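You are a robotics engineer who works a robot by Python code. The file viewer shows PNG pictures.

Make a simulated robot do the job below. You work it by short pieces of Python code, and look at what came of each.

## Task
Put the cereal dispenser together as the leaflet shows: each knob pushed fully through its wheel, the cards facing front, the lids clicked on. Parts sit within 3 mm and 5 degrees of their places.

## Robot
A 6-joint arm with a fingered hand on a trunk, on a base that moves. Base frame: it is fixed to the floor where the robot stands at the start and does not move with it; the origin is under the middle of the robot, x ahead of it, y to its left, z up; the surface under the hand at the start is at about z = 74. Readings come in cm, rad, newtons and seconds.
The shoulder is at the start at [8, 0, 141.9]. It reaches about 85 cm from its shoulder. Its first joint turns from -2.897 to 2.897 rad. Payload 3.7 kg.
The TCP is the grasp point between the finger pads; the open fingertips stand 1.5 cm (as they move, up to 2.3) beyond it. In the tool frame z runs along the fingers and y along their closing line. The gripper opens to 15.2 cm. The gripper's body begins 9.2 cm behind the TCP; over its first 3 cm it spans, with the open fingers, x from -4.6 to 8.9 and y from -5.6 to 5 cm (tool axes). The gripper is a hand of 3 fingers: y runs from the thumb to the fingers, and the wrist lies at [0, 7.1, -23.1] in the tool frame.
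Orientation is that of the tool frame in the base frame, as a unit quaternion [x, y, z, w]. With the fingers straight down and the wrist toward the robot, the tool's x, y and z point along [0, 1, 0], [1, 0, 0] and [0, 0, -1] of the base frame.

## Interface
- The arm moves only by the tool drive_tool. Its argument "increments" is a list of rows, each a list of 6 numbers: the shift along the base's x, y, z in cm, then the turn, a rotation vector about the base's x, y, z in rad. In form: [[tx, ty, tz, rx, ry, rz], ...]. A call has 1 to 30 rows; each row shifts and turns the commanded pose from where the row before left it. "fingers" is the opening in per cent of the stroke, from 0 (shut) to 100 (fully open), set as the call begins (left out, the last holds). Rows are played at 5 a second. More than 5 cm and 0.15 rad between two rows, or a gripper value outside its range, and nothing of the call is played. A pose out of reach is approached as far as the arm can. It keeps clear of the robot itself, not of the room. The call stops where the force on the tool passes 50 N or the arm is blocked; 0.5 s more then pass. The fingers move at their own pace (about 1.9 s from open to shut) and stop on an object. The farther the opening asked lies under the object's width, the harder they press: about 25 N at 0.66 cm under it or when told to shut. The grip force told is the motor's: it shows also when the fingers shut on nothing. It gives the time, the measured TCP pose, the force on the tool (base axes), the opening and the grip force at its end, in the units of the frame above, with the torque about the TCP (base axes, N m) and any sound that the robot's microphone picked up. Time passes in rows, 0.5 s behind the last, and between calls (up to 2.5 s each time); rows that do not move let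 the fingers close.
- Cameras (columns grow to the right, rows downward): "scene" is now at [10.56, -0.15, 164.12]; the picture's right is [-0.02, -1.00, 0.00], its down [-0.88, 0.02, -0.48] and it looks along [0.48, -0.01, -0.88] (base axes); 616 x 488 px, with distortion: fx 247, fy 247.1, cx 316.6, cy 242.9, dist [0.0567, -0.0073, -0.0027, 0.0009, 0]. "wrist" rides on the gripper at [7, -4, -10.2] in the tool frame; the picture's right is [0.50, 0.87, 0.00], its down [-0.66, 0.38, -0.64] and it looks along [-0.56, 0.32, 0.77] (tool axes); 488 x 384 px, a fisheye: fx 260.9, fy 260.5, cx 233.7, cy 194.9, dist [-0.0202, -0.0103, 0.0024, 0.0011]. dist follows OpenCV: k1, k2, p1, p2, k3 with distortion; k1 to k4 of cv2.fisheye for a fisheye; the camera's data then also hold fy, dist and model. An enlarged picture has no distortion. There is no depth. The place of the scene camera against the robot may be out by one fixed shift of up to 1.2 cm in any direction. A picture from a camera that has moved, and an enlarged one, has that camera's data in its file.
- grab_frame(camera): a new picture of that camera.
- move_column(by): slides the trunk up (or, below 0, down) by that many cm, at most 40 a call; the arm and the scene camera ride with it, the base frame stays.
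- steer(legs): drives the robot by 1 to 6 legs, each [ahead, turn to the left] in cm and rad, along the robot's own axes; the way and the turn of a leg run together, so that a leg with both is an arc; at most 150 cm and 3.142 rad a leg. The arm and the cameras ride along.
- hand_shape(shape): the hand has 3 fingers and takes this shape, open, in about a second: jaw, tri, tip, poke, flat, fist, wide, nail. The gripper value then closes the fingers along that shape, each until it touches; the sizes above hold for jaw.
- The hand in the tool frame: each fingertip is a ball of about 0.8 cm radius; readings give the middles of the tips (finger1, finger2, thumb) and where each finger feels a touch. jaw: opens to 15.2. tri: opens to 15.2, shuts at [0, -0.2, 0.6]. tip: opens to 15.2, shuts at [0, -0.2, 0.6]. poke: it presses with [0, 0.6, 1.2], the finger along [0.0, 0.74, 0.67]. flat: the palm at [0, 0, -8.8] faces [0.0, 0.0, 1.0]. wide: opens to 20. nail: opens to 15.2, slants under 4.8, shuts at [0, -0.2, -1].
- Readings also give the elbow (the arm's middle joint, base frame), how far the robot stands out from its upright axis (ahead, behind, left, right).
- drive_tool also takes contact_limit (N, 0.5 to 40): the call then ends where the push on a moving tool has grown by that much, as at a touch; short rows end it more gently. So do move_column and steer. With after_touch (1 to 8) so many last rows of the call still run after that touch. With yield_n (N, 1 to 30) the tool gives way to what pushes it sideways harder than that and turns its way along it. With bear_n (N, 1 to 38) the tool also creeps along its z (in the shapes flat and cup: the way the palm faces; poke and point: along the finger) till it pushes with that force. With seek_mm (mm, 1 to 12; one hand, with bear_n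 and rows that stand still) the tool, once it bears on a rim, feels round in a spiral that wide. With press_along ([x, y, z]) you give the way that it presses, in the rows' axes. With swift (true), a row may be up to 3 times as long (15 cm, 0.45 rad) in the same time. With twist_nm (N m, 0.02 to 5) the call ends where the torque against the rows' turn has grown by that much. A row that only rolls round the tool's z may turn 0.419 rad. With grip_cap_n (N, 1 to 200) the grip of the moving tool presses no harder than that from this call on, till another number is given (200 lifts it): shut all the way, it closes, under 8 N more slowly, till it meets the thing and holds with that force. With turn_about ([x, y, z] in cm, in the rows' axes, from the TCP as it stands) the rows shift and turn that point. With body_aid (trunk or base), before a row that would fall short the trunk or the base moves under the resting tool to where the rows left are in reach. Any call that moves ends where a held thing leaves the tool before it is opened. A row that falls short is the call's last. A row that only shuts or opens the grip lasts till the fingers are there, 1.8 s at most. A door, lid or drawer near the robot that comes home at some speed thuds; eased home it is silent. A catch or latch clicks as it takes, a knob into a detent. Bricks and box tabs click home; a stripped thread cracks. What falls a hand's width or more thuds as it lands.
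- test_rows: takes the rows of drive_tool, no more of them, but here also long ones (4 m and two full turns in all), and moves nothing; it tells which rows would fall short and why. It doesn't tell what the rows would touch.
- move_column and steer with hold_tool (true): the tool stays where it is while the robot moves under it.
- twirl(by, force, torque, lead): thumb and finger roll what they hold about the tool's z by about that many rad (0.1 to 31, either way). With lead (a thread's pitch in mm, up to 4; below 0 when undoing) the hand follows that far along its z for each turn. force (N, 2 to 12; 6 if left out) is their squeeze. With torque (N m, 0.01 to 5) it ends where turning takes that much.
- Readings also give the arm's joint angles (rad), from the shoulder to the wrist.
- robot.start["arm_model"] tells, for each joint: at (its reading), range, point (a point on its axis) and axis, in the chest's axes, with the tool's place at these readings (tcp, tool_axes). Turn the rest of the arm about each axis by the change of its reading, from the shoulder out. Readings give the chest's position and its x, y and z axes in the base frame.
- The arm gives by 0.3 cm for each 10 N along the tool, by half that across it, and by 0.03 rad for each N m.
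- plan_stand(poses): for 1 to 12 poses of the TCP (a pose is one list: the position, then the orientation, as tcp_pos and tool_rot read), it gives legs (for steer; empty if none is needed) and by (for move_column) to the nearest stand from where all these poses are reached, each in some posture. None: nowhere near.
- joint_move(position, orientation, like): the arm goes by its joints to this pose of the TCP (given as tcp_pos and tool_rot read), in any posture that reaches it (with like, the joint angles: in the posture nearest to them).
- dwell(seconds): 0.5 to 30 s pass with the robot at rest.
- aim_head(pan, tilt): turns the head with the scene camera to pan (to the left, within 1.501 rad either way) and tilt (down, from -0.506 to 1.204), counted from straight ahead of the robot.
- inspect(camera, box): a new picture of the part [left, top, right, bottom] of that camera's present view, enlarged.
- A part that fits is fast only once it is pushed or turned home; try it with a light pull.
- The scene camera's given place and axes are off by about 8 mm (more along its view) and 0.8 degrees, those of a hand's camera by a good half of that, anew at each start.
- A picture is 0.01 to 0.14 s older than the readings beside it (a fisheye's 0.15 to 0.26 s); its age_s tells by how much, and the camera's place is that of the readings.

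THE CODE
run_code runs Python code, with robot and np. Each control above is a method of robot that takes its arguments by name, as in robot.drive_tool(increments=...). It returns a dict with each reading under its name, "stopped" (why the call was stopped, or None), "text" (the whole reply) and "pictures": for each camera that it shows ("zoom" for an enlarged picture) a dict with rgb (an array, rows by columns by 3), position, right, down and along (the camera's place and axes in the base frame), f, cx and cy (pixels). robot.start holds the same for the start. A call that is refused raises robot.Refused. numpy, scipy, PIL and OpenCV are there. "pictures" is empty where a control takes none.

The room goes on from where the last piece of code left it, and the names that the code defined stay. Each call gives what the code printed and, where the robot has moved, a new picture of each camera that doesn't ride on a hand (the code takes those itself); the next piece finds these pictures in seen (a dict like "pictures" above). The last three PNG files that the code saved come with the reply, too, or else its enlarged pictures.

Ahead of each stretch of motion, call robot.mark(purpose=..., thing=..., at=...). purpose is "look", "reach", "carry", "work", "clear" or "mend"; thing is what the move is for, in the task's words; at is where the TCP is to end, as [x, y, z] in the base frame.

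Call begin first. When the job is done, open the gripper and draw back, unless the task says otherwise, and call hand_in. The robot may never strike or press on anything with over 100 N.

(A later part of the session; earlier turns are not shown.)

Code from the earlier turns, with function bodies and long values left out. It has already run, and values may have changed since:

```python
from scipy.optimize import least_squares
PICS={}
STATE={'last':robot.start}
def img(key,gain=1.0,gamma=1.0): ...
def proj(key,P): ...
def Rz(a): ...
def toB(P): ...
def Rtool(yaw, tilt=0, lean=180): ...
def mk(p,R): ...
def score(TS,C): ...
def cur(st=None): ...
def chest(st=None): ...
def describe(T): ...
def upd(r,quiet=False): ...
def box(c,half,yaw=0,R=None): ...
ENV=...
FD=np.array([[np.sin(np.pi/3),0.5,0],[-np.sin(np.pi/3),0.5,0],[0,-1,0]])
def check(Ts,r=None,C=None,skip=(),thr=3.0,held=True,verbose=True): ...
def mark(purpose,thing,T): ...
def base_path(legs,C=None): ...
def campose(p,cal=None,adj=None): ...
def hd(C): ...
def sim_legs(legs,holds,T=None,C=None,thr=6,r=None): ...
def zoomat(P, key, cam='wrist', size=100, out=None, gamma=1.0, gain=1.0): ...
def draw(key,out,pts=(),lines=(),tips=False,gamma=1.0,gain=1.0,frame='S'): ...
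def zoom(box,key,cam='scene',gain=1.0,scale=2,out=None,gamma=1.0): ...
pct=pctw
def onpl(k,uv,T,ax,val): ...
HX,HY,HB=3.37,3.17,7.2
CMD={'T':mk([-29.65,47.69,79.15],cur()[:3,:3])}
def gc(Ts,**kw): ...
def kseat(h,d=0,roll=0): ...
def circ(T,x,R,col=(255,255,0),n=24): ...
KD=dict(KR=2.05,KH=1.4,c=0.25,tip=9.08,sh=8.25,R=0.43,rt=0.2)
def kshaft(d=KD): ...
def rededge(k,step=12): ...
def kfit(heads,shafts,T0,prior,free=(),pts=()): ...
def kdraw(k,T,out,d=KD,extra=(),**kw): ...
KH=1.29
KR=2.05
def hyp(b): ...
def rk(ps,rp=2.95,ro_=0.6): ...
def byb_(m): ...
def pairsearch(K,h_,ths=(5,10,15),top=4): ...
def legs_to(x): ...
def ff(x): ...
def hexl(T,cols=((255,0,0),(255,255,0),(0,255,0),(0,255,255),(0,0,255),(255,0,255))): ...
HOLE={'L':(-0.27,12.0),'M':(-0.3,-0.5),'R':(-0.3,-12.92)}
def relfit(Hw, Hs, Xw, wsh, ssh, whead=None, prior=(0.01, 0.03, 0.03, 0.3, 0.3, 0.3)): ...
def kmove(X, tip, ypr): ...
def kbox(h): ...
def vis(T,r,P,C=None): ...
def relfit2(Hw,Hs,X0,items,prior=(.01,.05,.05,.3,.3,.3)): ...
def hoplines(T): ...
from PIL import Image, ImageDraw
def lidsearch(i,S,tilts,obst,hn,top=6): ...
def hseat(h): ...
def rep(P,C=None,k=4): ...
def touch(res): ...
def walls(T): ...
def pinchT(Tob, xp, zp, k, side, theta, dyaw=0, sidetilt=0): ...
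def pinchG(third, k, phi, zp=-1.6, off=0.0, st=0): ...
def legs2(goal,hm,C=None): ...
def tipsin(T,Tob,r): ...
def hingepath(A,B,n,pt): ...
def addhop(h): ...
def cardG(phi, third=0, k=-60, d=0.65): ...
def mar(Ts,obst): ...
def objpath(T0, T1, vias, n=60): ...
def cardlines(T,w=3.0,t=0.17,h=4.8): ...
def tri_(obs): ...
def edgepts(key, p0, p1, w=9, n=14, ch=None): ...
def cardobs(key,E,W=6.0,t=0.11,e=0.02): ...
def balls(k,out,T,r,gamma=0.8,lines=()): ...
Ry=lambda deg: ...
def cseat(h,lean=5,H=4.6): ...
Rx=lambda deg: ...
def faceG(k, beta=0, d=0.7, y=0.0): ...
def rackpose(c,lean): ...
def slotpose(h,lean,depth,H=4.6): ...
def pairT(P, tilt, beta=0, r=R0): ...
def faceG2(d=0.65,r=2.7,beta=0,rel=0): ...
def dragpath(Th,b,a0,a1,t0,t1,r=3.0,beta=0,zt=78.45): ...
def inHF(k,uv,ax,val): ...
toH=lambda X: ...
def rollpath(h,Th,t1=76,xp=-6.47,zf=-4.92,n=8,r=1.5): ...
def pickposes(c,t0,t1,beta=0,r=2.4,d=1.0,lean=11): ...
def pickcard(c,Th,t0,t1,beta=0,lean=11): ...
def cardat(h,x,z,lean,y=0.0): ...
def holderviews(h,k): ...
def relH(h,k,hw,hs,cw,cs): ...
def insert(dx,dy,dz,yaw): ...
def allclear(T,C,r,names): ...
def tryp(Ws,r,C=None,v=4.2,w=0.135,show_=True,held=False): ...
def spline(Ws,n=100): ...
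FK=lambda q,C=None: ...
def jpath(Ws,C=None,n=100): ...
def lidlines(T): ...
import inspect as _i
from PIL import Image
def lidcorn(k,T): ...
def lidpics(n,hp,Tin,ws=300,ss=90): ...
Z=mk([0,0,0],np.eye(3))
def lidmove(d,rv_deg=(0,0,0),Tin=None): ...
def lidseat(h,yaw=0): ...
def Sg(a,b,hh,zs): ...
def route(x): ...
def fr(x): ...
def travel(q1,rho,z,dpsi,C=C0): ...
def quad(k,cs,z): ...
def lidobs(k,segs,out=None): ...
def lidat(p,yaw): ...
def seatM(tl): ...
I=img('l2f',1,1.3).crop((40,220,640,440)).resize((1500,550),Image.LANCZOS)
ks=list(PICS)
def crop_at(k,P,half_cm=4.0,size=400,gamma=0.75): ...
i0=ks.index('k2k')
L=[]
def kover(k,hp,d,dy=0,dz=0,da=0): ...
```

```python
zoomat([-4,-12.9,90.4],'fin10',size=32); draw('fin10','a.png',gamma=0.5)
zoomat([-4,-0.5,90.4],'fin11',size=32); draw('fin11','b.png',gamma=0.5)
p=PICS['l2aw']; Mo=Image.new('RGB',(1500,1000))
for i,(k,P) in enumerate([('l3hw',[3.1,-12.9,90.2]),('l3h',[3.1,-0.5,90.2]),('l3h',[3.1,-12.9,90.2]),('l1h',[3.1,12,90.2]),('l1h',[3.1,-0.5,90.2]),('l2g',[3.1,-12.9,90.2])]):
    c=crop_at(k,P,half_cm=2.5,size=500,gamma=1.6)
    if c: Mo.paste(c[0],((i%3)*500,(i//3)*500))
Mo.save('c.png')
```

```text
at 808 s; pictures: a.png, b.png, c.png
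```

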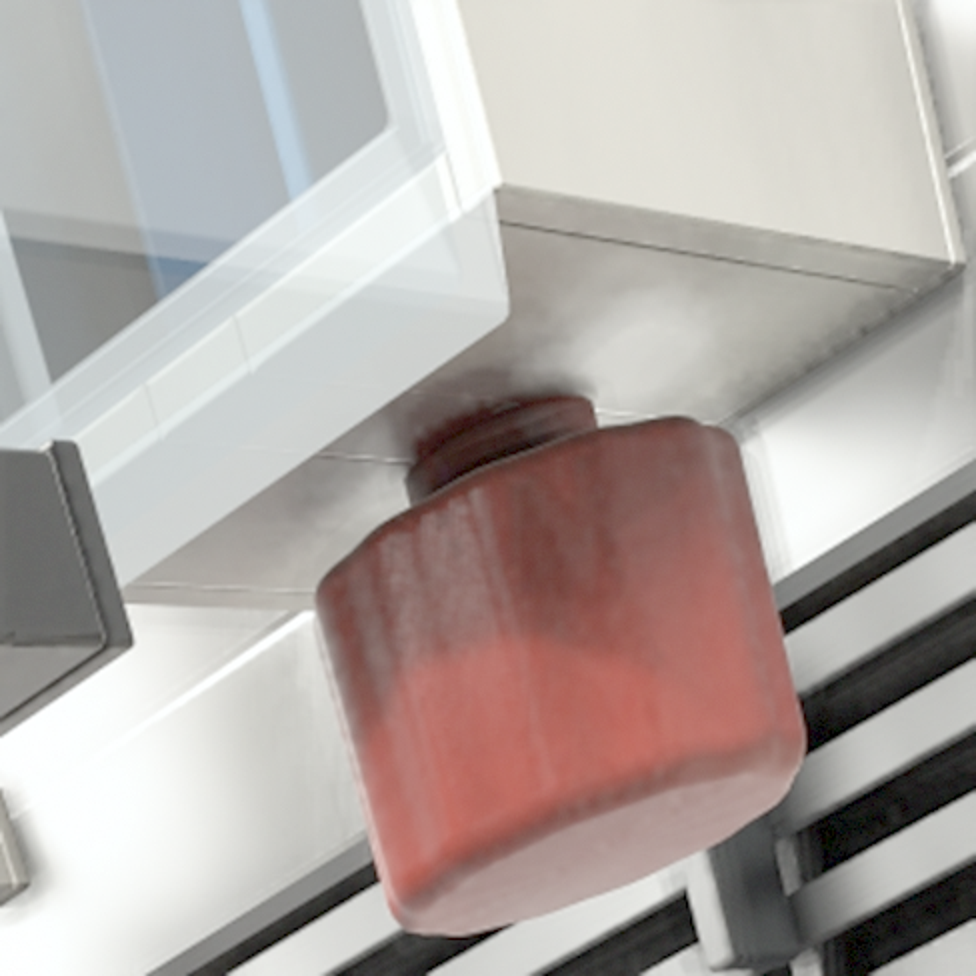

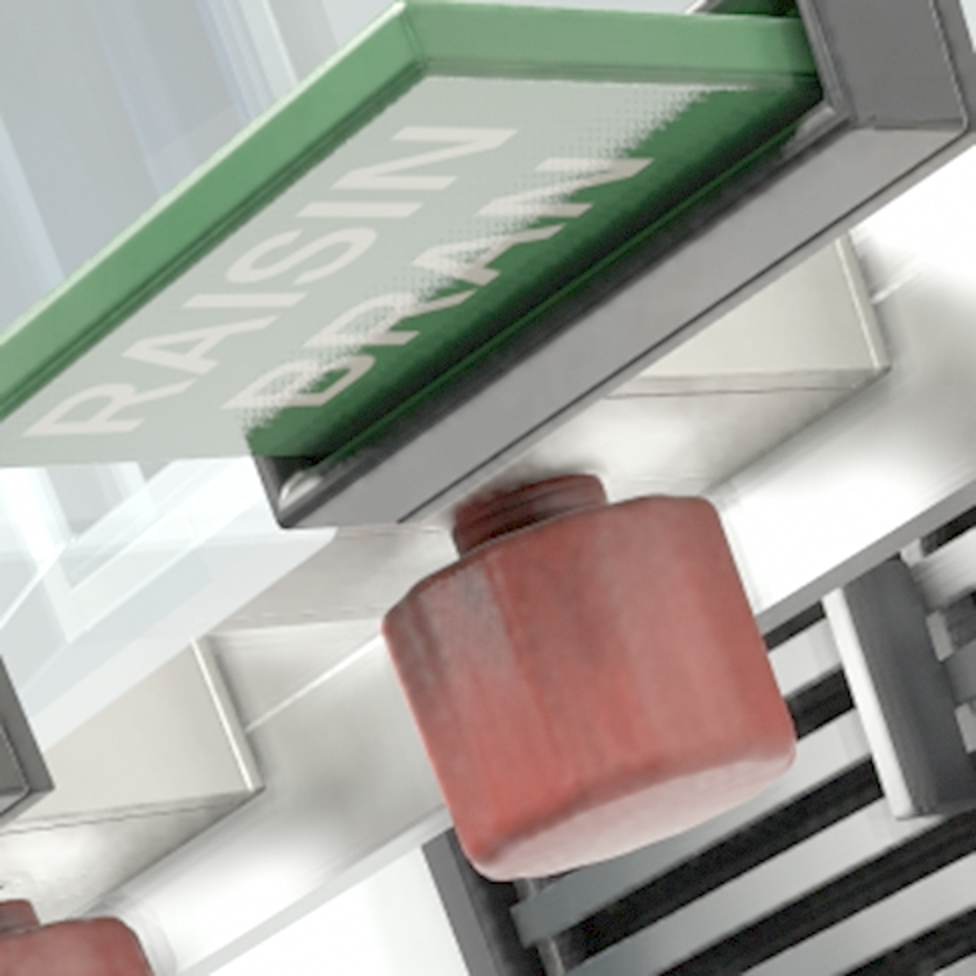

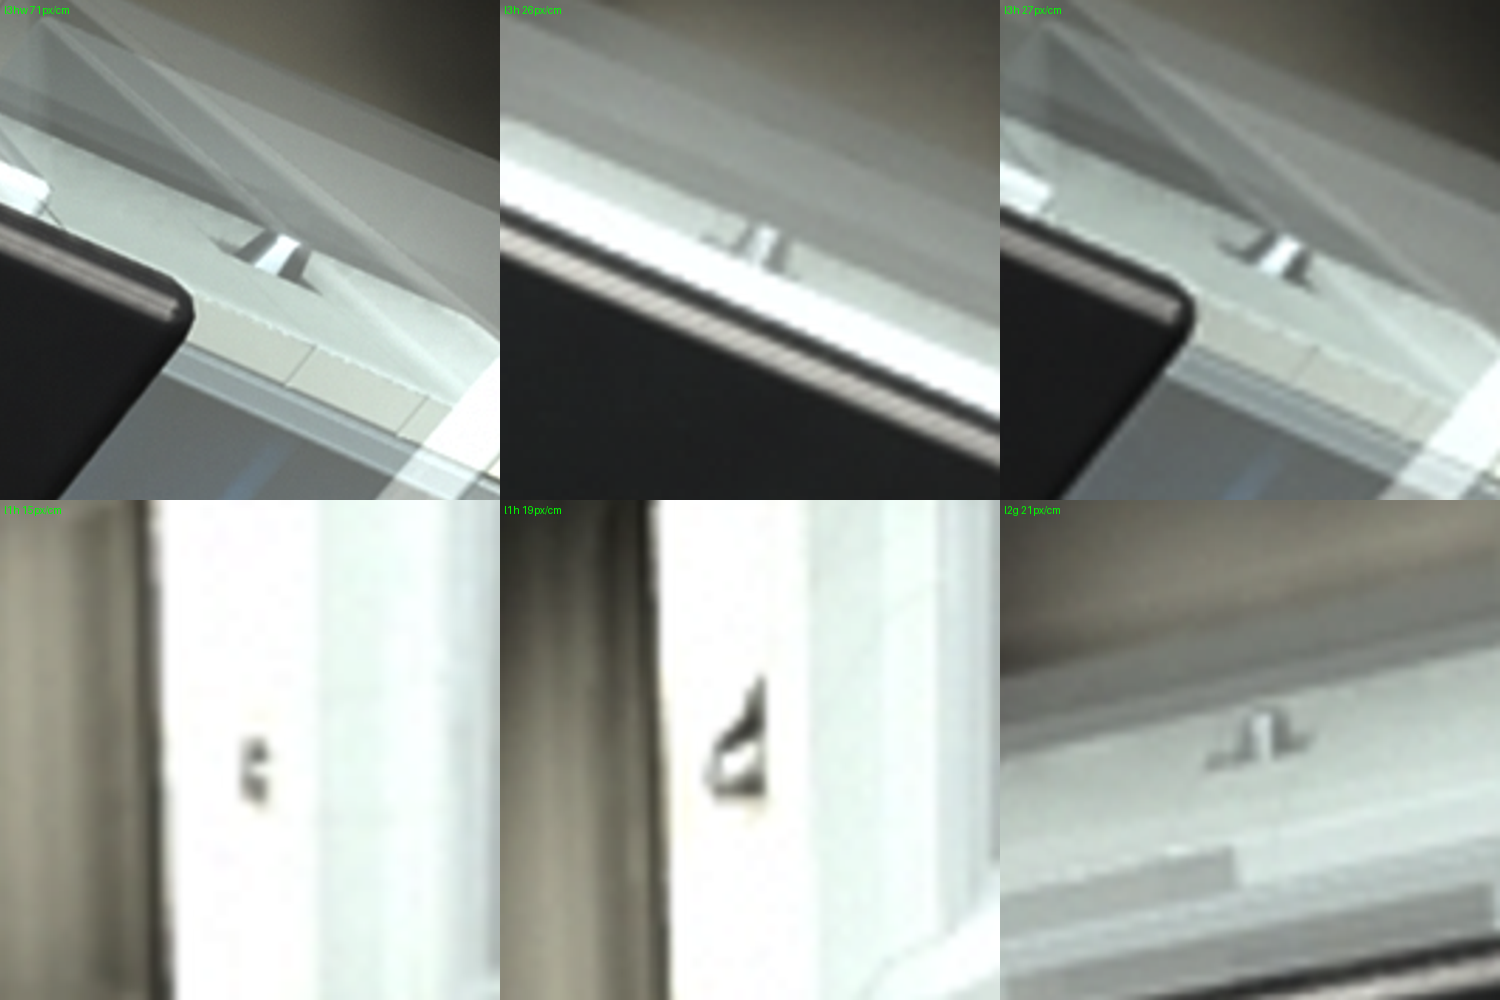

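```python
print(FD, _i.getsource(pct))
KF=np.array([HOLE['L'][0]-HX-0.55-2*KH-0.3-0.2,12.0,90.15]); print(KF)
def pushT(ps,tl,ln,r=1.0,gap=0.0):
    R=Rtool(ps,tl,ln); tips=np.array([R@(d*r+[0,0,0.6]) for d in FD]); lead=tips[tips[:,0]>tips[:,0].max()-0.12].mean(0)
    return mk(KF-[0.85+gap,0,0]-lead,R)
near=['TL','TM','CL','CM','cardL','cardM','lidL','lidM','HL','HM','KM','top','leaflet','prop','tabL','grille','trayF','trayL','table']
qn=np.array(STATE['last']['joint angles'])
out=[]
for b,hh in ((6,0),(12,0),(-2,15)):
  for z in (140,134,128):
    C=mk([-58.4,b,z],Rz(np.radians(hh)))
    for tl in (45,55,65,75):
      for ln in (160,180,200):
        for dps in (0,-60,60,-120,120,180):
            T=pushT(ln+dps,tl,ln); T0=pushT(ln+dps,tl,ln,gap=5)
            m,q=score(T,C); m0,_=score(T0,C)
            if min(m,m0)<0.1: continue
            c=allclear(T,C,1.0,near)
            if c[0]<2: continue
            out.append((round(float(np.abs(q-qn)[4:].max()),2),b,hh,z,tl,ln,ln+dps,round(min(m,m0),2),c,q.round(2).tolist()))
for o_ in sorted(out)[:25]: print(o_)
```

```text
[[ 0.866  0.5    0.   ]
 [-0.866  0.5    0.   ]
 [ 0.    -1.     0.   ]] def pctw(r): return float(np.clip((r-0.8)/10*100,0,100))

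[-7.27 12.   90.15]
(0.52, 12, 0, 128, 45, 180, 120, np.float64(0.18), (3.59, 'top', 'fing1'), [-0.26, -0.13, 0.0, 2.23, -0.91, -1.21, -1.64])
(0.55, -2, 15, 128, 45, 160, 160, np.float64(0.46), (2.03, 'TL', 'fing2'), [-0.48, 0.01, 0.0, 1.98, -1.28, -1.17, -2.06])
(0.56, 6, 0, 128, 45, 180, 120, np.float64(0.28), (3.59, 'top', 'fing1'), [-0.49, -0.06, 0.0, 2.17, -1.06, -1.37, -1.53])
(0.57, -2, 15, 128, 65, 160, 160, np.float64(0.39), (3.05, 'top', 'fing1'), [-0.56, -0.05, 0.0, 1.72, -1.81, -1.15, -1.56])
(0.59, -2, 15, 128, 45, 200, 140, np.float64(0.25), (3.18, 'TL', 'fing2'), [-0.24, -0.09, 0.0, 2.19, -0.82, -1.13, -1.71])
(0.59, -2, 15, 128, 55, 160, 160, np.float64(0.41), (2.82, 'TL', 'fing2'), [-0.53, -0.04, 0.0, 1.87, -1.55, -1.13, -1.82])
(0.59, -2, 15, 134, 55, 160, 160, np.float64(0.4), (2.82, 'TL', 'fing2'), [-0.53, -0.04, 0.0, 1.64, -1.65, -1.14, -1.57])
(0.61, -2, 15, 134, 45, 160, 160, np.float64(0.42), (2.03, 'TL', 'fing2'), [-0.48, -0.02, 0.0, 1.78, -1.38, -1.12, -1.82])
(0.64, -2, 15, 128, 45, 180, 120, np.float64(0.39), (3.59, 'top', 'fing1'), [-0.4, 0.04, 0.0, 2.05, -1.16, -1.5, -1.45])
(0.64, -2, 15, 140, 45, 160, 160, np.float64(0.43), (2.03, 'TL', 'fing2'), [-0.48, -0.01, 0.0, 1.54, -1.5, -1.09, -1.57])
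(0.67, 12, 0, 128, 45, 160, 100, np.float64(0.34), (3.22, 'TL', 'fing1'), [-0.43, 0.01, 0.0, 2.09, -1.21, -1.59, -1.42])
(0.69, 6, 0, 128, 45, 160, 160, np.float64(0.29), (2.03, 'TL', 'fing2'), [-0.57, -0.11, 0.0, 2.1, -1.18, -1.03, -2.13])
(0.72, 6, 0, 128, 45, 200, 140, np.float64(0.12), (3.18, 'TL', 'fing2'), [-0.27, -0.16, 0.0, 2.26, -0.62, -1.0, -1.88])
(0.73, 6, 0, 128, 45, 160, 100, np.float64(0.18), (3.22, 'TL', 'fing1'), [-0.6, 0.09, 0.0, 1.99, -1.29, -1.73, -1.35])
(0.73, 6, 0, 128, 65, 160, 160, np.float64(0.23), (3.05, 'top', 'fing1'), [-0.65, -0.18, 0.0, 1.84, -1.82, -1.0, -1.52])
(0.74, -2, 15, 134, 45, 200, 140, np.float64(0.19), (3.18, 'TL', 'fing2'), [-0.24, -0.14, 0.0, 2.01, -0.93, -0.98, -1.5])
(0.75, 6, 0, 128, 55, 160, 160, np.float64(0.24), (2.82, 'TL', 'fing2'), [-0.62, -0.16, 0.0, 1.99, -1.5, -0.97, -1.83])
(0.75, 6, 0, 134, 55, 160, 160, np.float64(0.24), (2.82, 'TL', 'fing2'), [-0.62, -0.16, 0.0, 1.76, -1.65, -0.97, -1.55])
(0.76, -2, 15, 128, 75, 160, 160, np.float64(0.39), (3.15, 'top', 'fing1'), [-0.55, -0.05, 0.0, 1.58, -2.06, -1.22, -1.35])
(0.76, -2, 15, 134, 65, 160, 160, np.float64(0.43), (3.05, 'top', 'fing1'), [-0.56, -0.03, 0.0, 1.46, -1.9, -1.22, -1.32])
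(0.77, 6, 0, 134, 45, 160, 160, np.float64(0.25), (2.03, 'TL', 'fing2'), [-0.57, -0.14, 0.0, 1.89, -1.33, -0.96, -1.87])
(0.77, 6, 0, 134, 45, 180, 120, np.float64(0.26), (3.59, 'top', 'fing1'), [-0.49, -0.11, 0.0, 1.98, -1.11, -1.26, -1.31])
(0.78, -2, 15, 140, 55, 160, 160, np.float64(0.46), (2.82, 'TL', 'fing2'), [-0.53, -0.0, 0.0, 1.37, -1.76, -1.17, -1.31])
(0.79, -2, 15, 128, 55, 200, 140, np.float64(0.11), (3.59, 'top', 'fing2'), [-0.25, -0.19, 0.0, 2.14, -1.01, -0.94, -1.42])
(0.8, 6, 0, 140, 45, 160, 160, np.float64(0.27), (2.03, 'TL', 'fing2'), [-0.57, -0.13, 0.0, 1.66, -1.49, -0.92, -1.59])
at 808 s; pictures: none, as the robot has not moved
```

```python
C0=chest(); goalF=np.array([-59.8,0.0,12.])
def routeF(x): return [[0,np.radians(214.5-hd(C0))],[95,-2.18+x[0]],[x[1],0],[x[2],x[3]]]
def ffr(x):
    E=base_path(routeF(x),C0)[-1]; return [E[0,3]-goalF[0],E[1,3]-goalF[1],hd(E)-goalF[2],20*x[0]]
s=least_squares(ffr,[0,35,20,-1.35]); LF=[[float(a),float(b)] for a,b in routeF(s.x)]; print(np.round(LF,3))
for th in (40,50,60,70):
    L=[[0,np.radians(th)],[0,LF[0][1]-np.radians(th)]]+LF[1:]
    print(th,end=' '); Te,Ce=sim_legs(L,[1,0,0,0,0],thr=12,r=2.8)
    Cs=base_path(L[1:],base_path(L[:1])[-1]); rel=np.linalg.inv(base_path(L[:1])[-1])@cur()
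    print('   hand',[(c@rel)[:2,3].round(0).tolist() for c in Cs[::4]])
print('cart',[onpl('fin1',(0,0),Z,2,0)] )
p=dict(robot.grab_frame(camera='scene')['pictures']['scene'])
zoom([0,200,230,470],'cartE',out='a.png',gamma=0.7)
```

```text
[[ 0.     2.294]
 [95.    -2.18 ]
 [33.845  0.   ]
 [18.717 -1.354]]
40 n=50 min margin 0.29 at 0 q=[-0.757  0.642  0.     1.734 -1.293 -1.718 -2.099] maxjump 0.08 end q=[-0.023  0.6    0.     1.824 -1.223 -1.665 -2.166] clear: {'leaflet': (8.07, 'elbow', 7), 'TL': (4.41, 'fing0', 47), 'lidL': (4.16, 'fing0', 47), 'TM': (4.01, 'fing0', 48), 'cardL': (8.27, 'fing0', 47), 'lidLk': (3.53, 'fing1', 47), 'lidM': (3.79, 'fing0', 48), 'CL': (11.32, 'fing0', 47), 'cardM': (8.29, 'fing0', 48), 'lidMk': (2.94, 'fing1', 49), 'CM': (11.28, 'fing0', 48), 'TR': (5.03, 'fing0', 49), 'lidR': (4.76, 'fing0', 49), 'cardR': (10.15, 'fing0', 49), 'lidRk': (6.1, 'fing2', 49)}
end p=[ -0.94  -4.45 116.08] psi=106.0 tilt=35.2 lean=132 [-59.8    -0.    140.027] 12.000000000000036
   hand [[-28.0, -30.0], [-55.0, -56.0], [-61.0, -93.0], [-85.0, -72.0], [-83.0, -19.0], [-54.0, 13.0], [-54.0, 26.0], [-54.0, 40.0], [-32.0, 37.0], [-9.0, 17.0]]
50 n=50 min margin 0.29 at 0 q=[-0.737  0.64   0.     1.739 -1.292 -1.718 -2.102] maxjump 0.10 end q=[ 0.185  0.602  0.     1.819 -1.198 -1.643 -2.172] clear: {'leaflet': (8.07, 'elbow', 5), 'TL': (4.96, 'fing0', 46), 'lidL': (4.73, 'fing0', 46), 'lidLk': (4.45, 'fing1', 46), 'TM': (4.11, 'fing0', 47), 'cardL': (8.8, 'fing0', 46), 'lidM': (3.86, 'fing0', 47), 'CM': (11.27, 'fing0', 47), 'CL': (11.64, 'fing0', 46), 'cardM': (8.22, 'fing0', 47), 'lidMk': (3.03, 'fing1', 47), 'TR': (4.03, 'fing0', 49), 'lidR': (3.79, 'fing0', 49), 'lidRk': (2.79, 'fing1', 49), 'CR': (11.3, 'fing0', 49), 'cardR': (8.34, 'fing0', 49)}
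end p=[ -2.61 -14.6  116.08] psi=96.0 tilt=35.2 lean=122 [-59.8    -0.    140.027] 12.00000000000006
   hand [[-27.0, -30.0], [-52.0, -52.0], [-62.0, -84.0], [-81.0, -62.0], [-73.0, -16.0], [-44.0, 9.0], [-44.0, 22.0], [-44.0, 36.0], [-24.0, 30.0], [-7.0, 7.0]]
60 n=50 min margin 0.29 at 0 q=[-0.718  0.638  0.     1.743 -1.291 -1.717 -2.104] maxjump 0.12 end q=[ 0.391  0.611  0.     1.8   -1.175 -1.62  -2.17 ] clear: {'leaflet': (8.07, 'elbow', 4), 'TL': (5.39, 'fing1', 45), 'cardL': (9.73, 'fing1', 44), 'lidL': (5.11, 'fing1', 45), 'lidLk': (6.47, 'fing1', 45), 'TM': (4.65, 'fing0', 46), 'cardM': (8.34, 'fing0', 46), 'lidM': (4.38, 'fing0', 46), 'lidMk': (3.46, 'fing1', 46), 'CM': (11.37, 'fing0', 46), 'TR': (4.27, 'fing0', 48), 'lidR': (4.03, 'fing0', 48), 'cardR': (8.25, 'fing0', 47), 'lidRk': (3.41, 'fing1', 48), 'CR': (11.3, 'fing0', 47)}
end p=[ -6.01 -24.31 116.08] psi=86.0 tilt=35.2 lean=112 [-59.8    -0.    140.027] 12.00000000000006
   hand [[-26.0, -30.0], [-49.0, -48.0], [-61.0, -74.0], [-75.0, -54.0], [-63.0, -15.0], [-36.0, 3.0], [-36.0, 17.0], [-35.0, 30.0], [-18.0, 22.0], [-6.0, -3.0]]
70 n=50 min margin 0.29 at 0 q=[-0.698  0.636  0.     1.747 -1.289 -1.716 -2.107] maxjump 0.15 end q=[ 0.594  0.626  0.     1.769 -1.153 -1.596 -2.163] clear: {'leaflet': (8.08, 'elbow', 4), 'lidL': (6.13, 'fing1', 43), 'TM': (5.25, 'fing1', 45), 'TL': (6.37, 'fing1', 43), 'cardL': (9.84, 'fing1', 43), 'lidLk': (8.23, 'fing1', 43), 'lidM': (5.04, 'fing1', 45), 'cardM': (9.22, 'fing0', 44), 'lidMk': (5.17, 'fing1', 45), 'TR': (5.21, 'fing0', 46), 'lidR': (4.97, 'fing0', 46), 'lidRk': (3.97, 'fing1', 46), 'CR': (11.55, 'fing0', 46), 'cardR': (8.57, 'fing0', 46)}
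end p=[-11.05 -33.28 116.08] psi=76.0 tilt=35.2 lean=102 [-59.8    -0.    140.027] 12.000000000000062
   hand [[-26.0, -29.0], [-46.0, -44.0], [-59.0, -65.0], [-68.0, -46.0], [-53.0, -16.0], [-28.0, -3.0], [-28.0, 10.0], [-28.0, 24.0], [-14.0, 12.0], [-7.0, -14.0]]
cart [array([-86.67, 206.3 ,   0.  ])]
at 808 s; pictures: a.png
```

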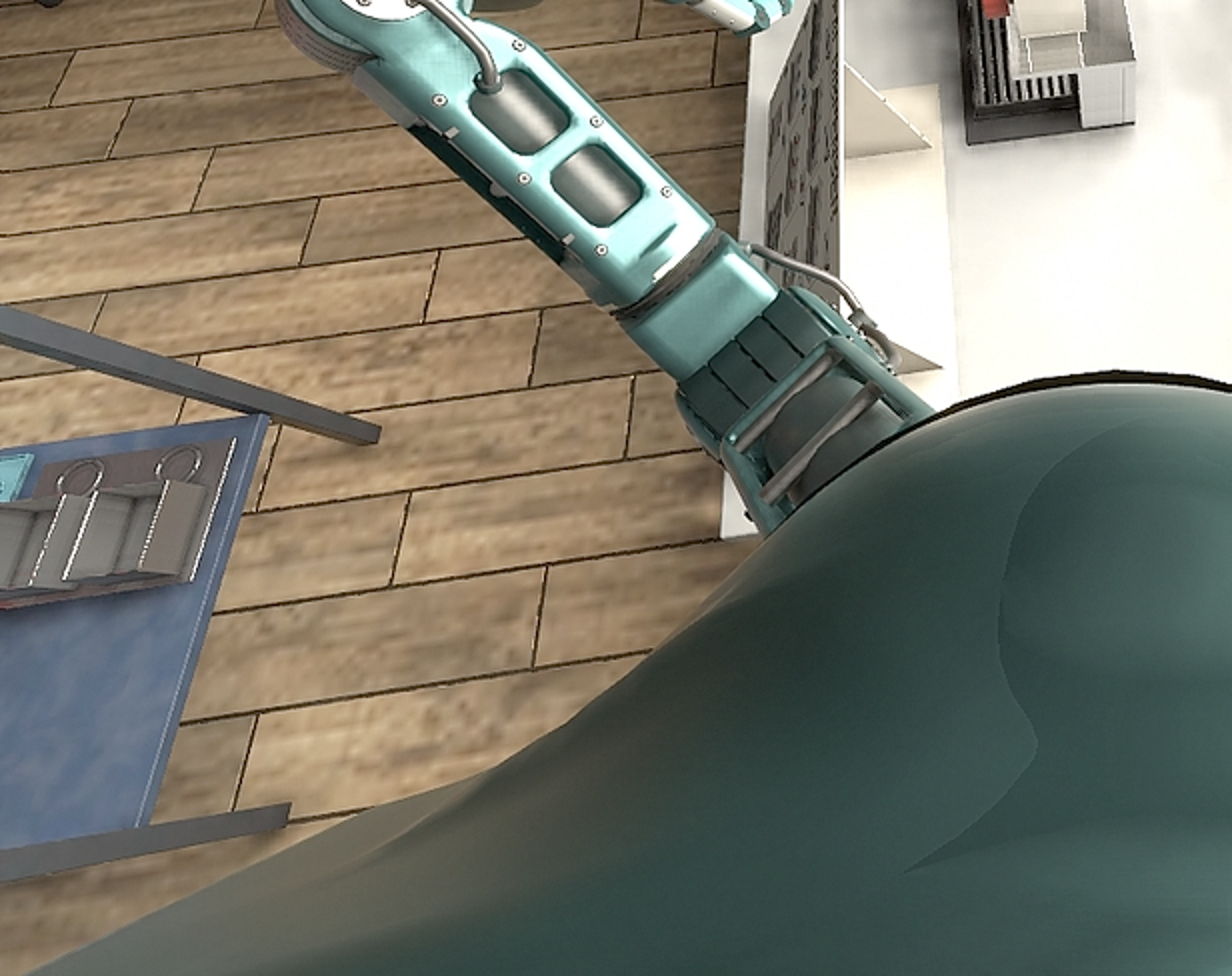

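```python
f1_=onpl('cartE',(378,435),Z,2,0); f2_=onpl('cartE',(288,815),Z,2,0); print(f1_,f2_)
ENV['shelf']=box([max(f1_[0],f2_[0])-30,(f1_[1]+f2_[1])/2,90],[31,abs(f1_[1]-f2_[1])/2+3,90])
for goalF in (np.array([-59.8,-4.0,42.]),np.array([-59.8,-8.0,45.])):
    s=least_squares(ffr,[0,25,20,-0.8]); LF=[[float(a),float(b)] for a,b in routeF(s.x)]; print(np.round(LF,3))
    for th in (35,45):
        L=[[0,np.radians(th)],[0,LF[0][1]-np.radians(th)]]+LF[1:]
        print(th,end=' '); Te,Ce=sim_legs(L,[1,0,0,0,0],thr=25,r=2.8)
    for tl,ln,ps in ((55,160,160),(50,165,165),(55,170,170),(60,170,170),(50,180,120),(55,180,180)):
        T=pushT(ps,tl,ln); print('   ',tl,ln,ps,round(score(T,Ce)[0],2),round(score(pushT(ps,tl,ln,gap=5),Ce)[0],2),allclear(T,Ce,1.0,near),score(T,Ce)[1].round(2) if score(T,Ce)[1] is not None else None)
```

```text
[-125.78  -19.64    0.  ] [-125.9   -74.82   -0.  ]
[[ 0.     2.294]
 [95.    -2.18 ]
 [18.663  0.   ]
 [27.767 -0.831]]
35 n=50 min margin 0.29 at 0 q=[-0.767  0.643  0.     1.732 -1.294 -1.719 -2.097] maxjump 0.07 end q=[-0.126  0.601  0.     1.821 -1.235 -1.674 -2.161] clear: {'leaflet': (8.07, 'elbow', 8), 'prop': (20.38, 'fing1', 0), 'prop2': (16.85, 'forearm', 8), 'TM': (20.18, 'fing2', 49), 'TR': (15.05, 'fing2', 9), 'CR': (19.75, 'fing2', 9), 'cardR': (17.81, 'fing2', 0), 'lidM': (19.94, 'fing2', 49), 'lidR': (14.77, 'fing2', 0), 'lidRk': (19.39, 'fing2', 9), 'shelf': (22.12, 'wrist', 25), 'lidL': (9.4, 'fing2', 49), 'TL': (9.71, 'fing2', 49), 'CL': (15.16, 'fing0', 49), 'cardL': (13.15, 'fing0', 49), 'lidLk': (12.66, 'fing2', 49), 'HL': (22.54, 'fing0', 49), 'KL': (24.31, 'fing0', 49), 'CM': (24.59, 'fing0', 49), 'cardM': (23.59, 'fing0', 49), 'lidMk': (23.66, 'fing2', 49)}
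end p=[ -9.03  26.11 116.08] psi=141.0 tilt=35.2 lean=167 [-59.8    -4.    140.027] 42.000000000000064
45 n=50 min margin 0.29 at 0 q=[-0.747  0.641  0.     1.736 -1.293 -1.718 -2.1  ] maxjump 0.09 end q=[ 0.081  0.6    0.     1.823 -1.211 -1.654 -2.17 ] clear: {'leaflet': (8.07, 'elbow', 6), 'prop': (20.38, 'fing1', 0), 'prop2': (16.85, 'forearm', 6), 'TM': (11.38, 'fing0', 49), 'TR': (15.05, 'fing2', 9), 'CR': (19.75, 'fing2', 9), 'cardR': (17.81, 'fing2', 0), 'lidM': (11.13, 'fing0', 49), 'lidR': (14.77, 'fing2', 0), 'lidRk': (19.39, 'fing2', 9), 'TL': (4.15, 'fing0', 49), 'lidL': (3.88, 'fing0', 49), 'CL': (11.3, 'fing0', 49), 'cardL': (8.27, 'fing0', 49), 'lidLk': (4.82, 'fing2', 49), 'CM': (16.91, 'fing0', 49), 'cardM': (15.28, 'fing0', 49), 'lidMk': (14.11, 'fing2', 49), 'HL': (19.38, 'fing0', 49), 'KL': (21.49, 'fing0', 49), 'HM': (23.28, 'fing0', 49)}
end p=[ -4.58  16.84 116.08] psi=131.0 tilt=35.2 lean=157 [-59.8    -4.    140.027] 41.999999999999964
    55 160 160 0.7 0.51 (2.82, 'TL', 'fing2') [ 0.05  0.05  0.    1.31 -1.79 -1.07 -1.27]
    50 165 165 0.6 0.41 (2.41, 'TL', 'fing2') [ 0.11 -0.01  0.    1.46 -1.67 -0.89 -1.41]
    55 170 170 0.53 0.33 (2.85, 'TL', 'fing2') [ 0.14 -0.05  0.    1.42 -1.89 -0.81 -1.2 ]
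    60 170 170 0.56 0.36 (3.3, 'TL', 'fing2') [ 0.13 -0.04  0.    1.32 -2.06 -0.9  -1.04]
    50 180 120 0.65 0.45 (3.59, 'top', 'fing1') [ 0.14  0.01  0.    1.55 -1.31 -1.21 -0.9 ]
    55 180 180 0.41 0.2 (2.86, 'TL', 'fing2') [ 0.28 -0.12  0.    1.5  -2.11 -0.54 -1.  ]
[[ 0.     2.294]
 [95.    -2.18 ]
 [12.733  0.   ]
 [29.503 -0.778]]
35 n=50 min margin 0.29 at 0 q=[-0.767  0.643  0.     1.732 -1.294 -1.719 -2.097] maxjump 0.07 end q=[-0.126  0.601  0.     1.821 -1.235 -1.674 -2.161] clear: {'leaflet': (8.07, 'elbow', 8), 'prop': (20.38, 'fing1', 0), 'prop2': (16.85, 'forearm', 8), 'TM': (19.18, 'fing2', 49), 'TR': (15.05, 'fing2', 9), 'CR': (19.75, 'fing2', 9), 'cardR': (17.81, 'fing2', 0), 'lidM': (18.92, 'fing2', 49), 'lidR': (14.77, 'fing2', 0), 'lidRk': (19.39, 'fing2', 9), 'shelf': (22.12, 'wrist', 25), 'TL': (9.25, 'fing2', 49), 'lidL': (8.92, 'fing2', 49), 'CL': (14.85, 'fing0', 49), 'cardL': (12.76, 'fing0', 49), 'lidLk': (12.38, 'fing2', 49), 'HL': (22.52, 'fing0', 49), 'KL': (24.01, 'fing0', 49), 'CM': (23.66, 'fing0', 49), 'cardM': (22.59, 'fing0', 49), 'lidMk': (22.88, 'fing2', 49)}
end p=[-10.68  24.73 116.08] psi=144.0 tilt=35.2 lean=170 [-59.8    -8.    140.027] 45.00000000000009
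45 n=50 min margin 0.29 at 0 q=[-0.747  0.641  0.     1.736 -1.293 -1.718 -2.1  ] maxjump 0.09 end q=[ 0.081  0.6    0.     1.823 -1.211 -1.654 -2.17 ] clear: {'leaflet': (8.07, 'elbow', 6), 'prop': (20.38, 'fing1', 0), 'prop2': (16.85, 'forearm', 6), 'TM': (10.43, 'fing0', 49), 'TR': (15.05, 'fing2', 9), 'CR': (19.75, 'fing2', 9), 'cardR': (17.81, 'fing2', 0), 'lidM': (10.15, 'fing0', 49), 'lidR': (14.77, 'fing2', 0), 'lidRk': (19.39, 'fing2', 9), 'TL': (4.5, 'fing0', 49), 'lidL': (4.23, 'fing0', 49), 'CL': (11.33, 'fing0', 49), 'cardL': (8.3, 'fing0', 49), 'lidLk': (4.99, 'fing2', 49), 'cardM': (14.31, 'fing0', 49), 'CM': (16.07, 'fing0', 49), 'lidMk': (13.28, 'fing2', 49), 'HL': (19.56, 'fing0', 49), 'KL': (21.43, 'fing0', 49), 'HM': (22.78, 'fing0', 49)}
end p=[ -5.74  15.7  116.08] psi=134.0 tilt=35.2 lean=160 [-59.8    -8.    140.027] 45.00000000000002
    55 160 160 0.68 0.66 (2.82, 'TL', 'fing2') [ 0.02  0.13  0.    1.2  -1.78 -1.15 -1.27]
    50 165 165 0.73 0.55 (2.41, 'TL', 'fing2') [ 0.07  0.06  0.    1.37 -1.66 -0.98 -1.41]
    55 170 170 0.66 0.47 (2.85, 'TL', 'fing2') [ 0.09  0.02  0.    1.34 -1.85 -0.91 -1.23]
    60 170 170 0.69 0.5 (3.3, 'TL', 'fing2') [ 0.08  0.04  0.    1.24 -2.   -0.99 -1.08]
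    50 180 120 0.71 0.58 (3.59, 'top', 'fing1') [ 0.1   0.09  0.    1.46 -1.32 -1.3  -0.86]
    55 180 180 0.51 0.32 (2.86, 'TL', 'fing2') [ 0.21 -0.06  0.    1.43 -2.   -0.64 -1.1 ]
at 808 s; pictures: none, as the robot has not moved
```

```python
goalF=np.array([-60.0,-6.0,43.]); C0=chest()
mark('mend','knob',pushT(170,58,170))
res=upd(robot.steer(legs=[[0,float(np.radians(33))]],hold_tool=True))
assert not res['stopped']
C0=chest()
s=least_squares(ffr,[0,16,28,-0.8]); LF=[[float(a),float(b)] for a,b in routeF(s.x)]; print(np.round(LF,3))
Te,Ce=sim_legs(LF,[0,0,0,0],thr=12,r=2.8)
res=upd(robot.steer(legs=LF[:2]))
```

```text
t=813.8 p=[-19.71 -26.96 116.05] psi=-142.7 tilt=35.0 lean=-117 F=[0.2 0.7 0.8] M=[0.   0.03 0.02] w=4.02 g=0.0 stop=None
   q [-0.168, 0.602, 0.0, 1.824, -1.236, -1.681, -2.164] base [ -2.6 -83.6 140. ] 116.2 tips [[2.5, 1.45, 0.64], [-2.39, 1.29, 0.58], [0.04, -2.84, 0.61]] ['stops so far: 4']
[[ 0.     1.716]
 [95.    -2.18 ]
 [16.537  0.   ]
 [27.763 -0.813]]
n=40 min margin 0.33 at 4 q=[-0.165  0.606  0.     1.813 -1.235 -1.678 -2.161] maxjump 0.00 end q=[-0.165  0.606  0.     1.813 -1.235 -1.678 -2.161] clear: {'leaflet': (10.17, 'elbow', 0), 'TL': (10.57, 'fing2', 39), 'lidL': (10.25, 'fing2', 39)}
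end p=[-10.78  26.79 116.05] psi=144.1 tilt=35.0 lean=170 [-60.    -6.   140.04] 42.99999999999998
t=824.0 p=[-59.82  10.87 116.07] psi=-168.9 tilt=35.0 lean=-142 F=[-0.  -0.6 -0.6] M=[-0.02 -0.02 -0.02] w=4.02 g=0.0 stop=None
   q [-0.169, 0.602, 0.0, 1.824, -1.236, -1.681, -2.164] base [-69.5 -47.3 140. ] 89.9 tips [[2.5, 1.45, 0.64], [-2.39, 1.29, 0.58], [0.04, -2.84, 0.61]] ['stops so far: 4', 'cut short: leg 2']
at 824 s; pictures: scene
```

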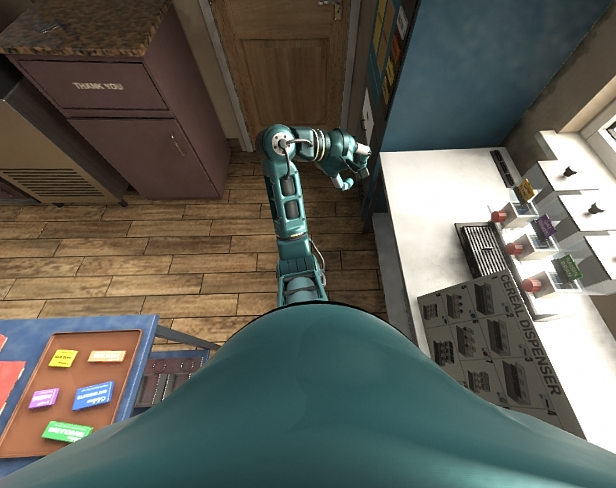

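```python
zoom([405,255,590,440],'leaf9',out='a.png',gamma=0.6)
C0=chest()
def f2l(x):
    E=base_path([[x[0],0],[x[1],x[2]]],C0)[-1]; return [E[0,3]-goalF[0],E[1,3]-goalF[1],hd(E)-goalF[2]]
x=least_squares(f2l,[16,28,-0.8]).x; L=[[float(x[0]),0.],[float(x[1]),float(x[2])]]; print(np.round(L,3))
sim_legs(L,[0,0],thr=12,r=2.8)
res=upd(robot.steer(legs=L)); CMD['T']=cur()
zoomat([-4,0,88],'F9',cam='scene',size=170); draw('F9','b.png',gamma=0.85)
zoomat([-5,12,90.2],'F9k',cam='scene',size=44); draw('F9k','c.png',lines=kover('F9k','L',0.3,da=-0.14),gamma=0.8)
```

```text
[[19.6    0.   ]
 [24.359 -0.818]]
n=20 min margin 0.33 at 11 q=[-0.166  0.601  0.     1.824 -1.233 -1.678 -2.164] maxjump 0.00 end q=[-0.166  0.601  0.     1.824 -1.233 -1.678 -2.164] clear: {'TL': (10.55, 'fing2', 19), 'lidL': (10.22, 'fing2', 19)}
end p=[-10.9   26.7  116.05] psi=144.2 tilt=35.0 lean=171 [-60.     -6.    140.032] 43.0
t=827.8 p=[-11.64  27.   116.11] psi=145.0 tilt=35.0 lean=171 F=[-1.   0.8 -0.1] M=[0.02 0.01 0.02] w=4.02 g=0.1 stop=None
   q [-0.168, 0.602, 0.0, 1.824, -1.236, -1.681, -2.164] base [-60.3  -6.4 140. ] 43.8 tips [[2.5, 1.45, 0.64], [-2.39, 1.29, 0.58], [0.04, -2.84, 0.61]] ['stops so far: 4']
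at 828 s; pictures: scene, a.png, b.png, c.png
```

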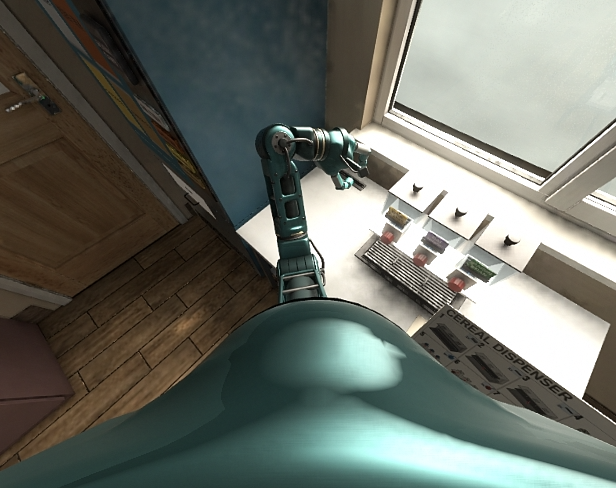

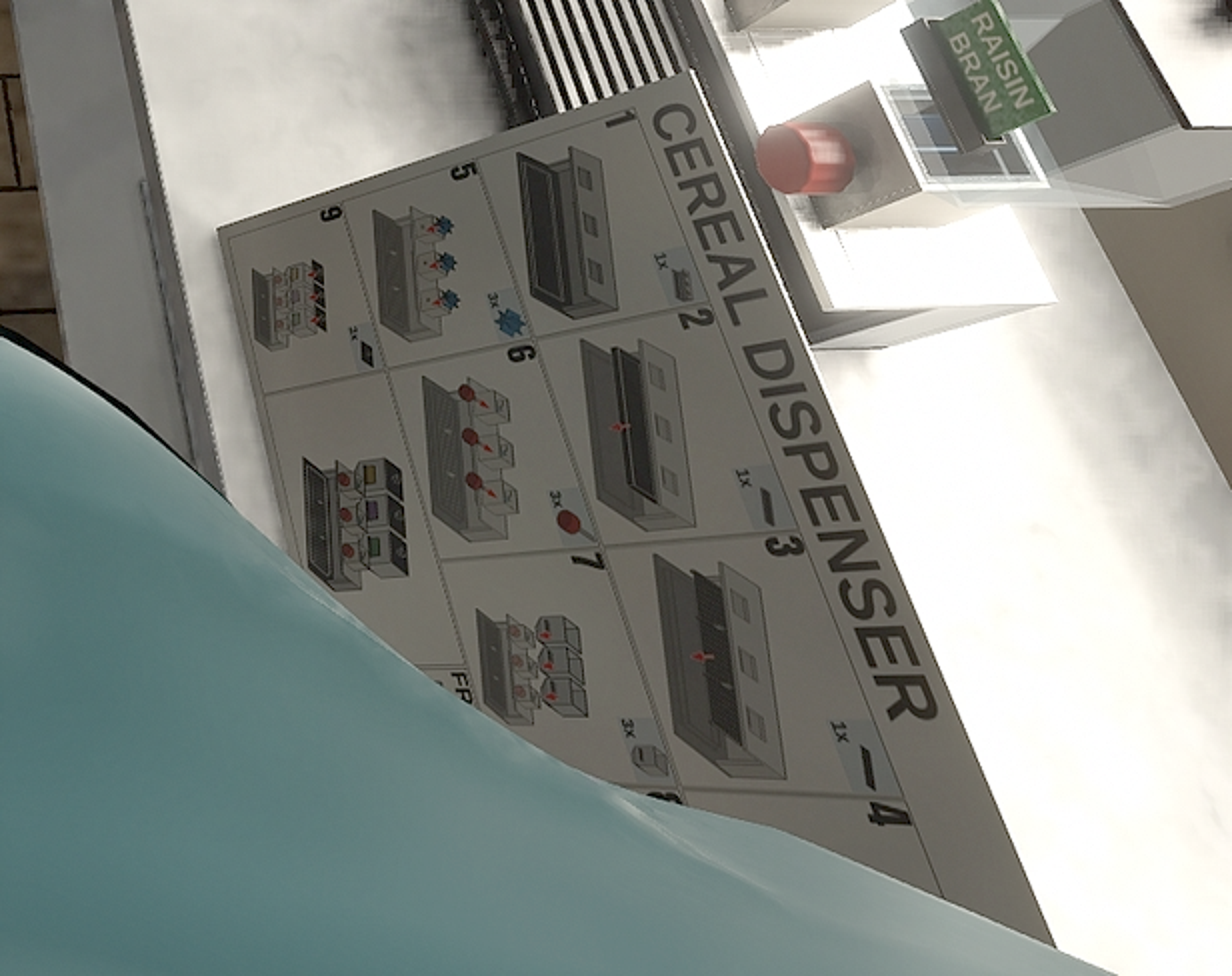

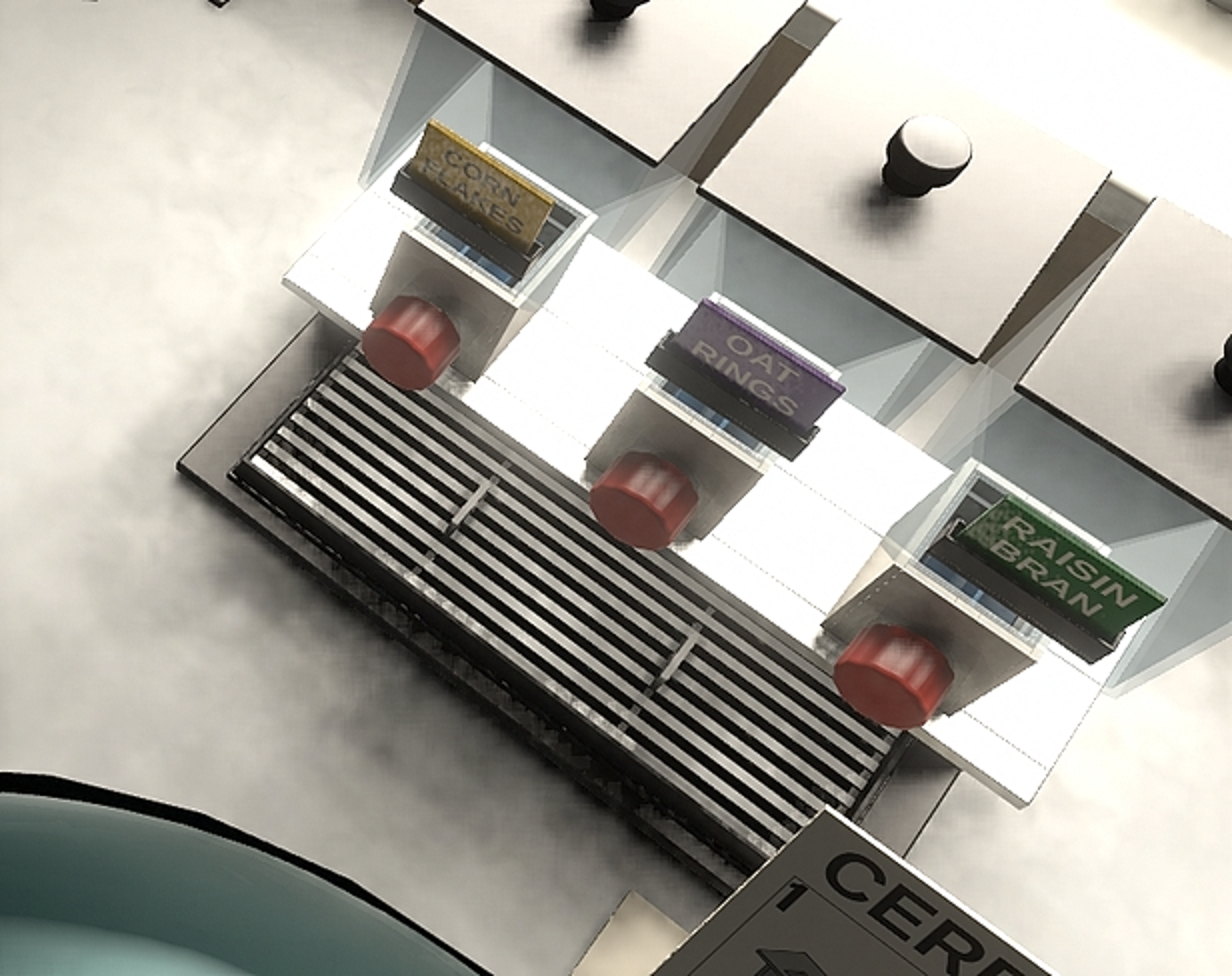

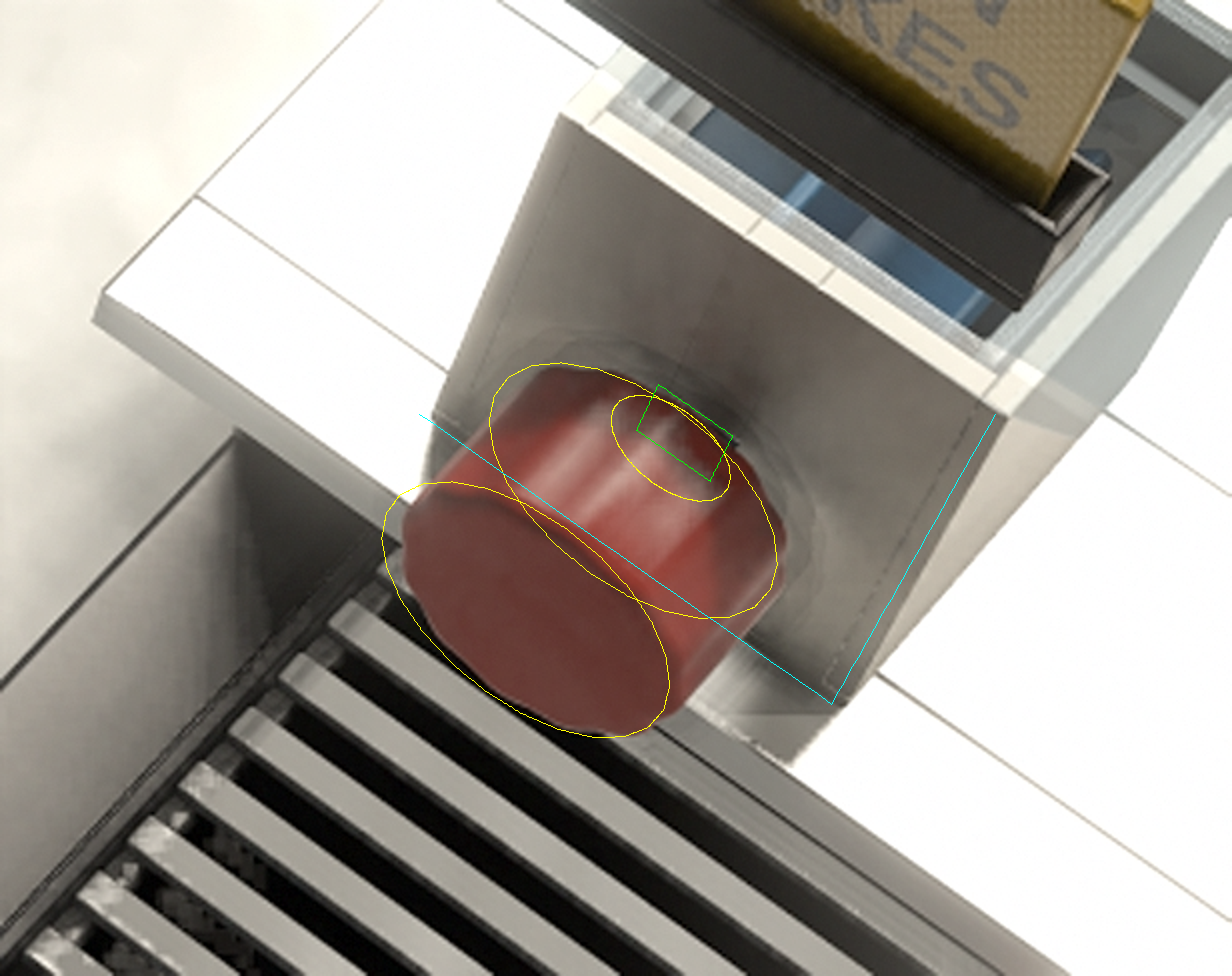

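```python
KF=np.array([-7.15,11.9,90.15])
PS=(162,58,165)
T0p=pushT(*PS,gap=1.2); print(describe(T0p),tipsin(T0p,mk(KF,np.eye(3)),1.0))
Ws=[CMD['T'],mk([-15.5,21,105],Rtool(152,43,169)),mk([-14.5,14.5,94.5],Rtool(159,54,166)),T0p]
Ts,m,j,o=tryp(Ws,1.0,v=3.4)
check(Ts,r=1.0,thr=6); check([pushT(*PS,gap=-0.6)],r=1.0,thr=5)
```

```text
p=[-10.19  12.22  89.62] psi=162.0 tilt=58.0 lean=165 [array([-3.04, -0.55, -1.31]), array([-2.55,  1.11, -1.23]), array([-2.05,  0.  , -0.  ])]
n=12 min margin 0.36 at 0 q=[-0.174  0.539  0.     1.855 -1.243 -1.652 -2.147] maxjump 0.15 end q=[ 0.039  0.043  0.     1.26  -1.88  -1.089 -1.144] clear: {'KL': (1.54, 'fing2', 11)}
   p=[-12.3   26.22 114.57] psi=146.0 tilt=36.0 lean=171 0.36 [-0.17  0.54  0.    1.86 -1.24 -1.65 -2.15]
   p=[-14.33  23.51 109.4 ] psi=149.2 tilt=39.5 lean=170 0.45 [-0.2   0.33  0.    1.93 -1.28 -1.55 -2.05]
   p=[-15.64  20.5  104.18] psi=152.5 tilt=43.8 lean=169 0.57 [-0.2   0.15  0.    1.92 -1.35 -1.44 -1.9 ]
   p=[-15.8   17.21  98.97] psi=156.0 tilt=49.3 lean=167 0.63 [-0.18  0.01  0.    1.8  -1.48 -1.31 -1.68]
   p=[-14.14  14.18  93.91] psi=159.4 tilt=54.5 lean=166 0.56 [-0.1  -0.04  0.    1.58 -1.66 -1.18 -1.42]
   p=[-10.85  12.47  90.22] psi=161.6 tilt=57.5 lean=165 0.67 [ 0.02  0.02  0.    1.32 -1.84 -1.1  -1.19]
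   p=[-10.19  12.22  89.62] psi=162.0 tilt=58.0 lean=165 0.7 [ 0.04  0.04  0.    1.26 -1.88 -1.09 -1.14]
n=12 min margin 0.36 at 0 q=[-0.174  0.539  0.     1.855 -1.243 -1.652 -2.147] maxjump 0.15 end q=[ 0.039  0.043  0.     1.26  -1.88  -1.089 -1.144] clear: {'KL': (1.54, 'fing2', 11), 'TL': (4.11, 'fing2', 11), 'CL': (4.92, 'fing2', 10), 'cardL': (5.74, 'fing2', 10), 'top': (4.28, 'fing1', 11), 'HL': (4.76, 'fing2', 11)}
n=1 min margin 0.69 at 0 q=[ 0.078  0.087  0.     1.206 -1.902 -1.057 -1.119] maxjump 0.00 end q=[ 0.078  0.087  0.     1.206 -1.902 -1.057 -1.119] clear: {'top': (2.66, 'fing1', 0), 'HL': (2.96, 'fing2', 0), 'KL': (-0.26, 'fing2', 0), 'TL': (2.55, 'fing2', 0), 'CL': (4.05, 'fing2', 0)}
at 828 s; pictures: none, as the robot has not moved
```

```python
mark('mend','knob',pushT(*PS,gap=-0.3))
res=gc(Ts,r=1.05,hold=3); print(touch(res))
zoomat([-7.5,12,90.2],'F10w',size=130); draw('F10w','a.png',lines=kover('F10w','L',0.3,da=-0.05,dy=-0.1),tips=True,gamma=0.8)
zoomat([-6,12,90.2],'F10s',cam='scene',size=50); draw('F10s','b.png',gamma=0.8)
```

```text
t=830.9 p=[-10.36  12.3   89.54] psi=161.7 tilt=58.1 lean=165 F=[ 1.5 -0.5  0.8] M=[-0.06  0.01  0.02] w=0.34 g=0.0 stop=None
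   q [0.031, 0.042, 0.0, 1.26, -1.878, -1.1, -1.141] base [-60.3  -6.4 139.9] 43.8 tips [[0.9, 0.56, 0.59], [-0.95, 0.5, 0.65], [0.04, -1.19, 0.66]] ['mean force: [0.05, 0.14, 0.31]', "joints allow a turn about the tool's z of: [4.887, -1.047]", 'stops so far: 4']
   meas-cmd [-0.17  0.09 -0.08] [ 0.13 -0.15 -0.19]
no touch
at 831 s; pictures: scene, a.png, b.png
```

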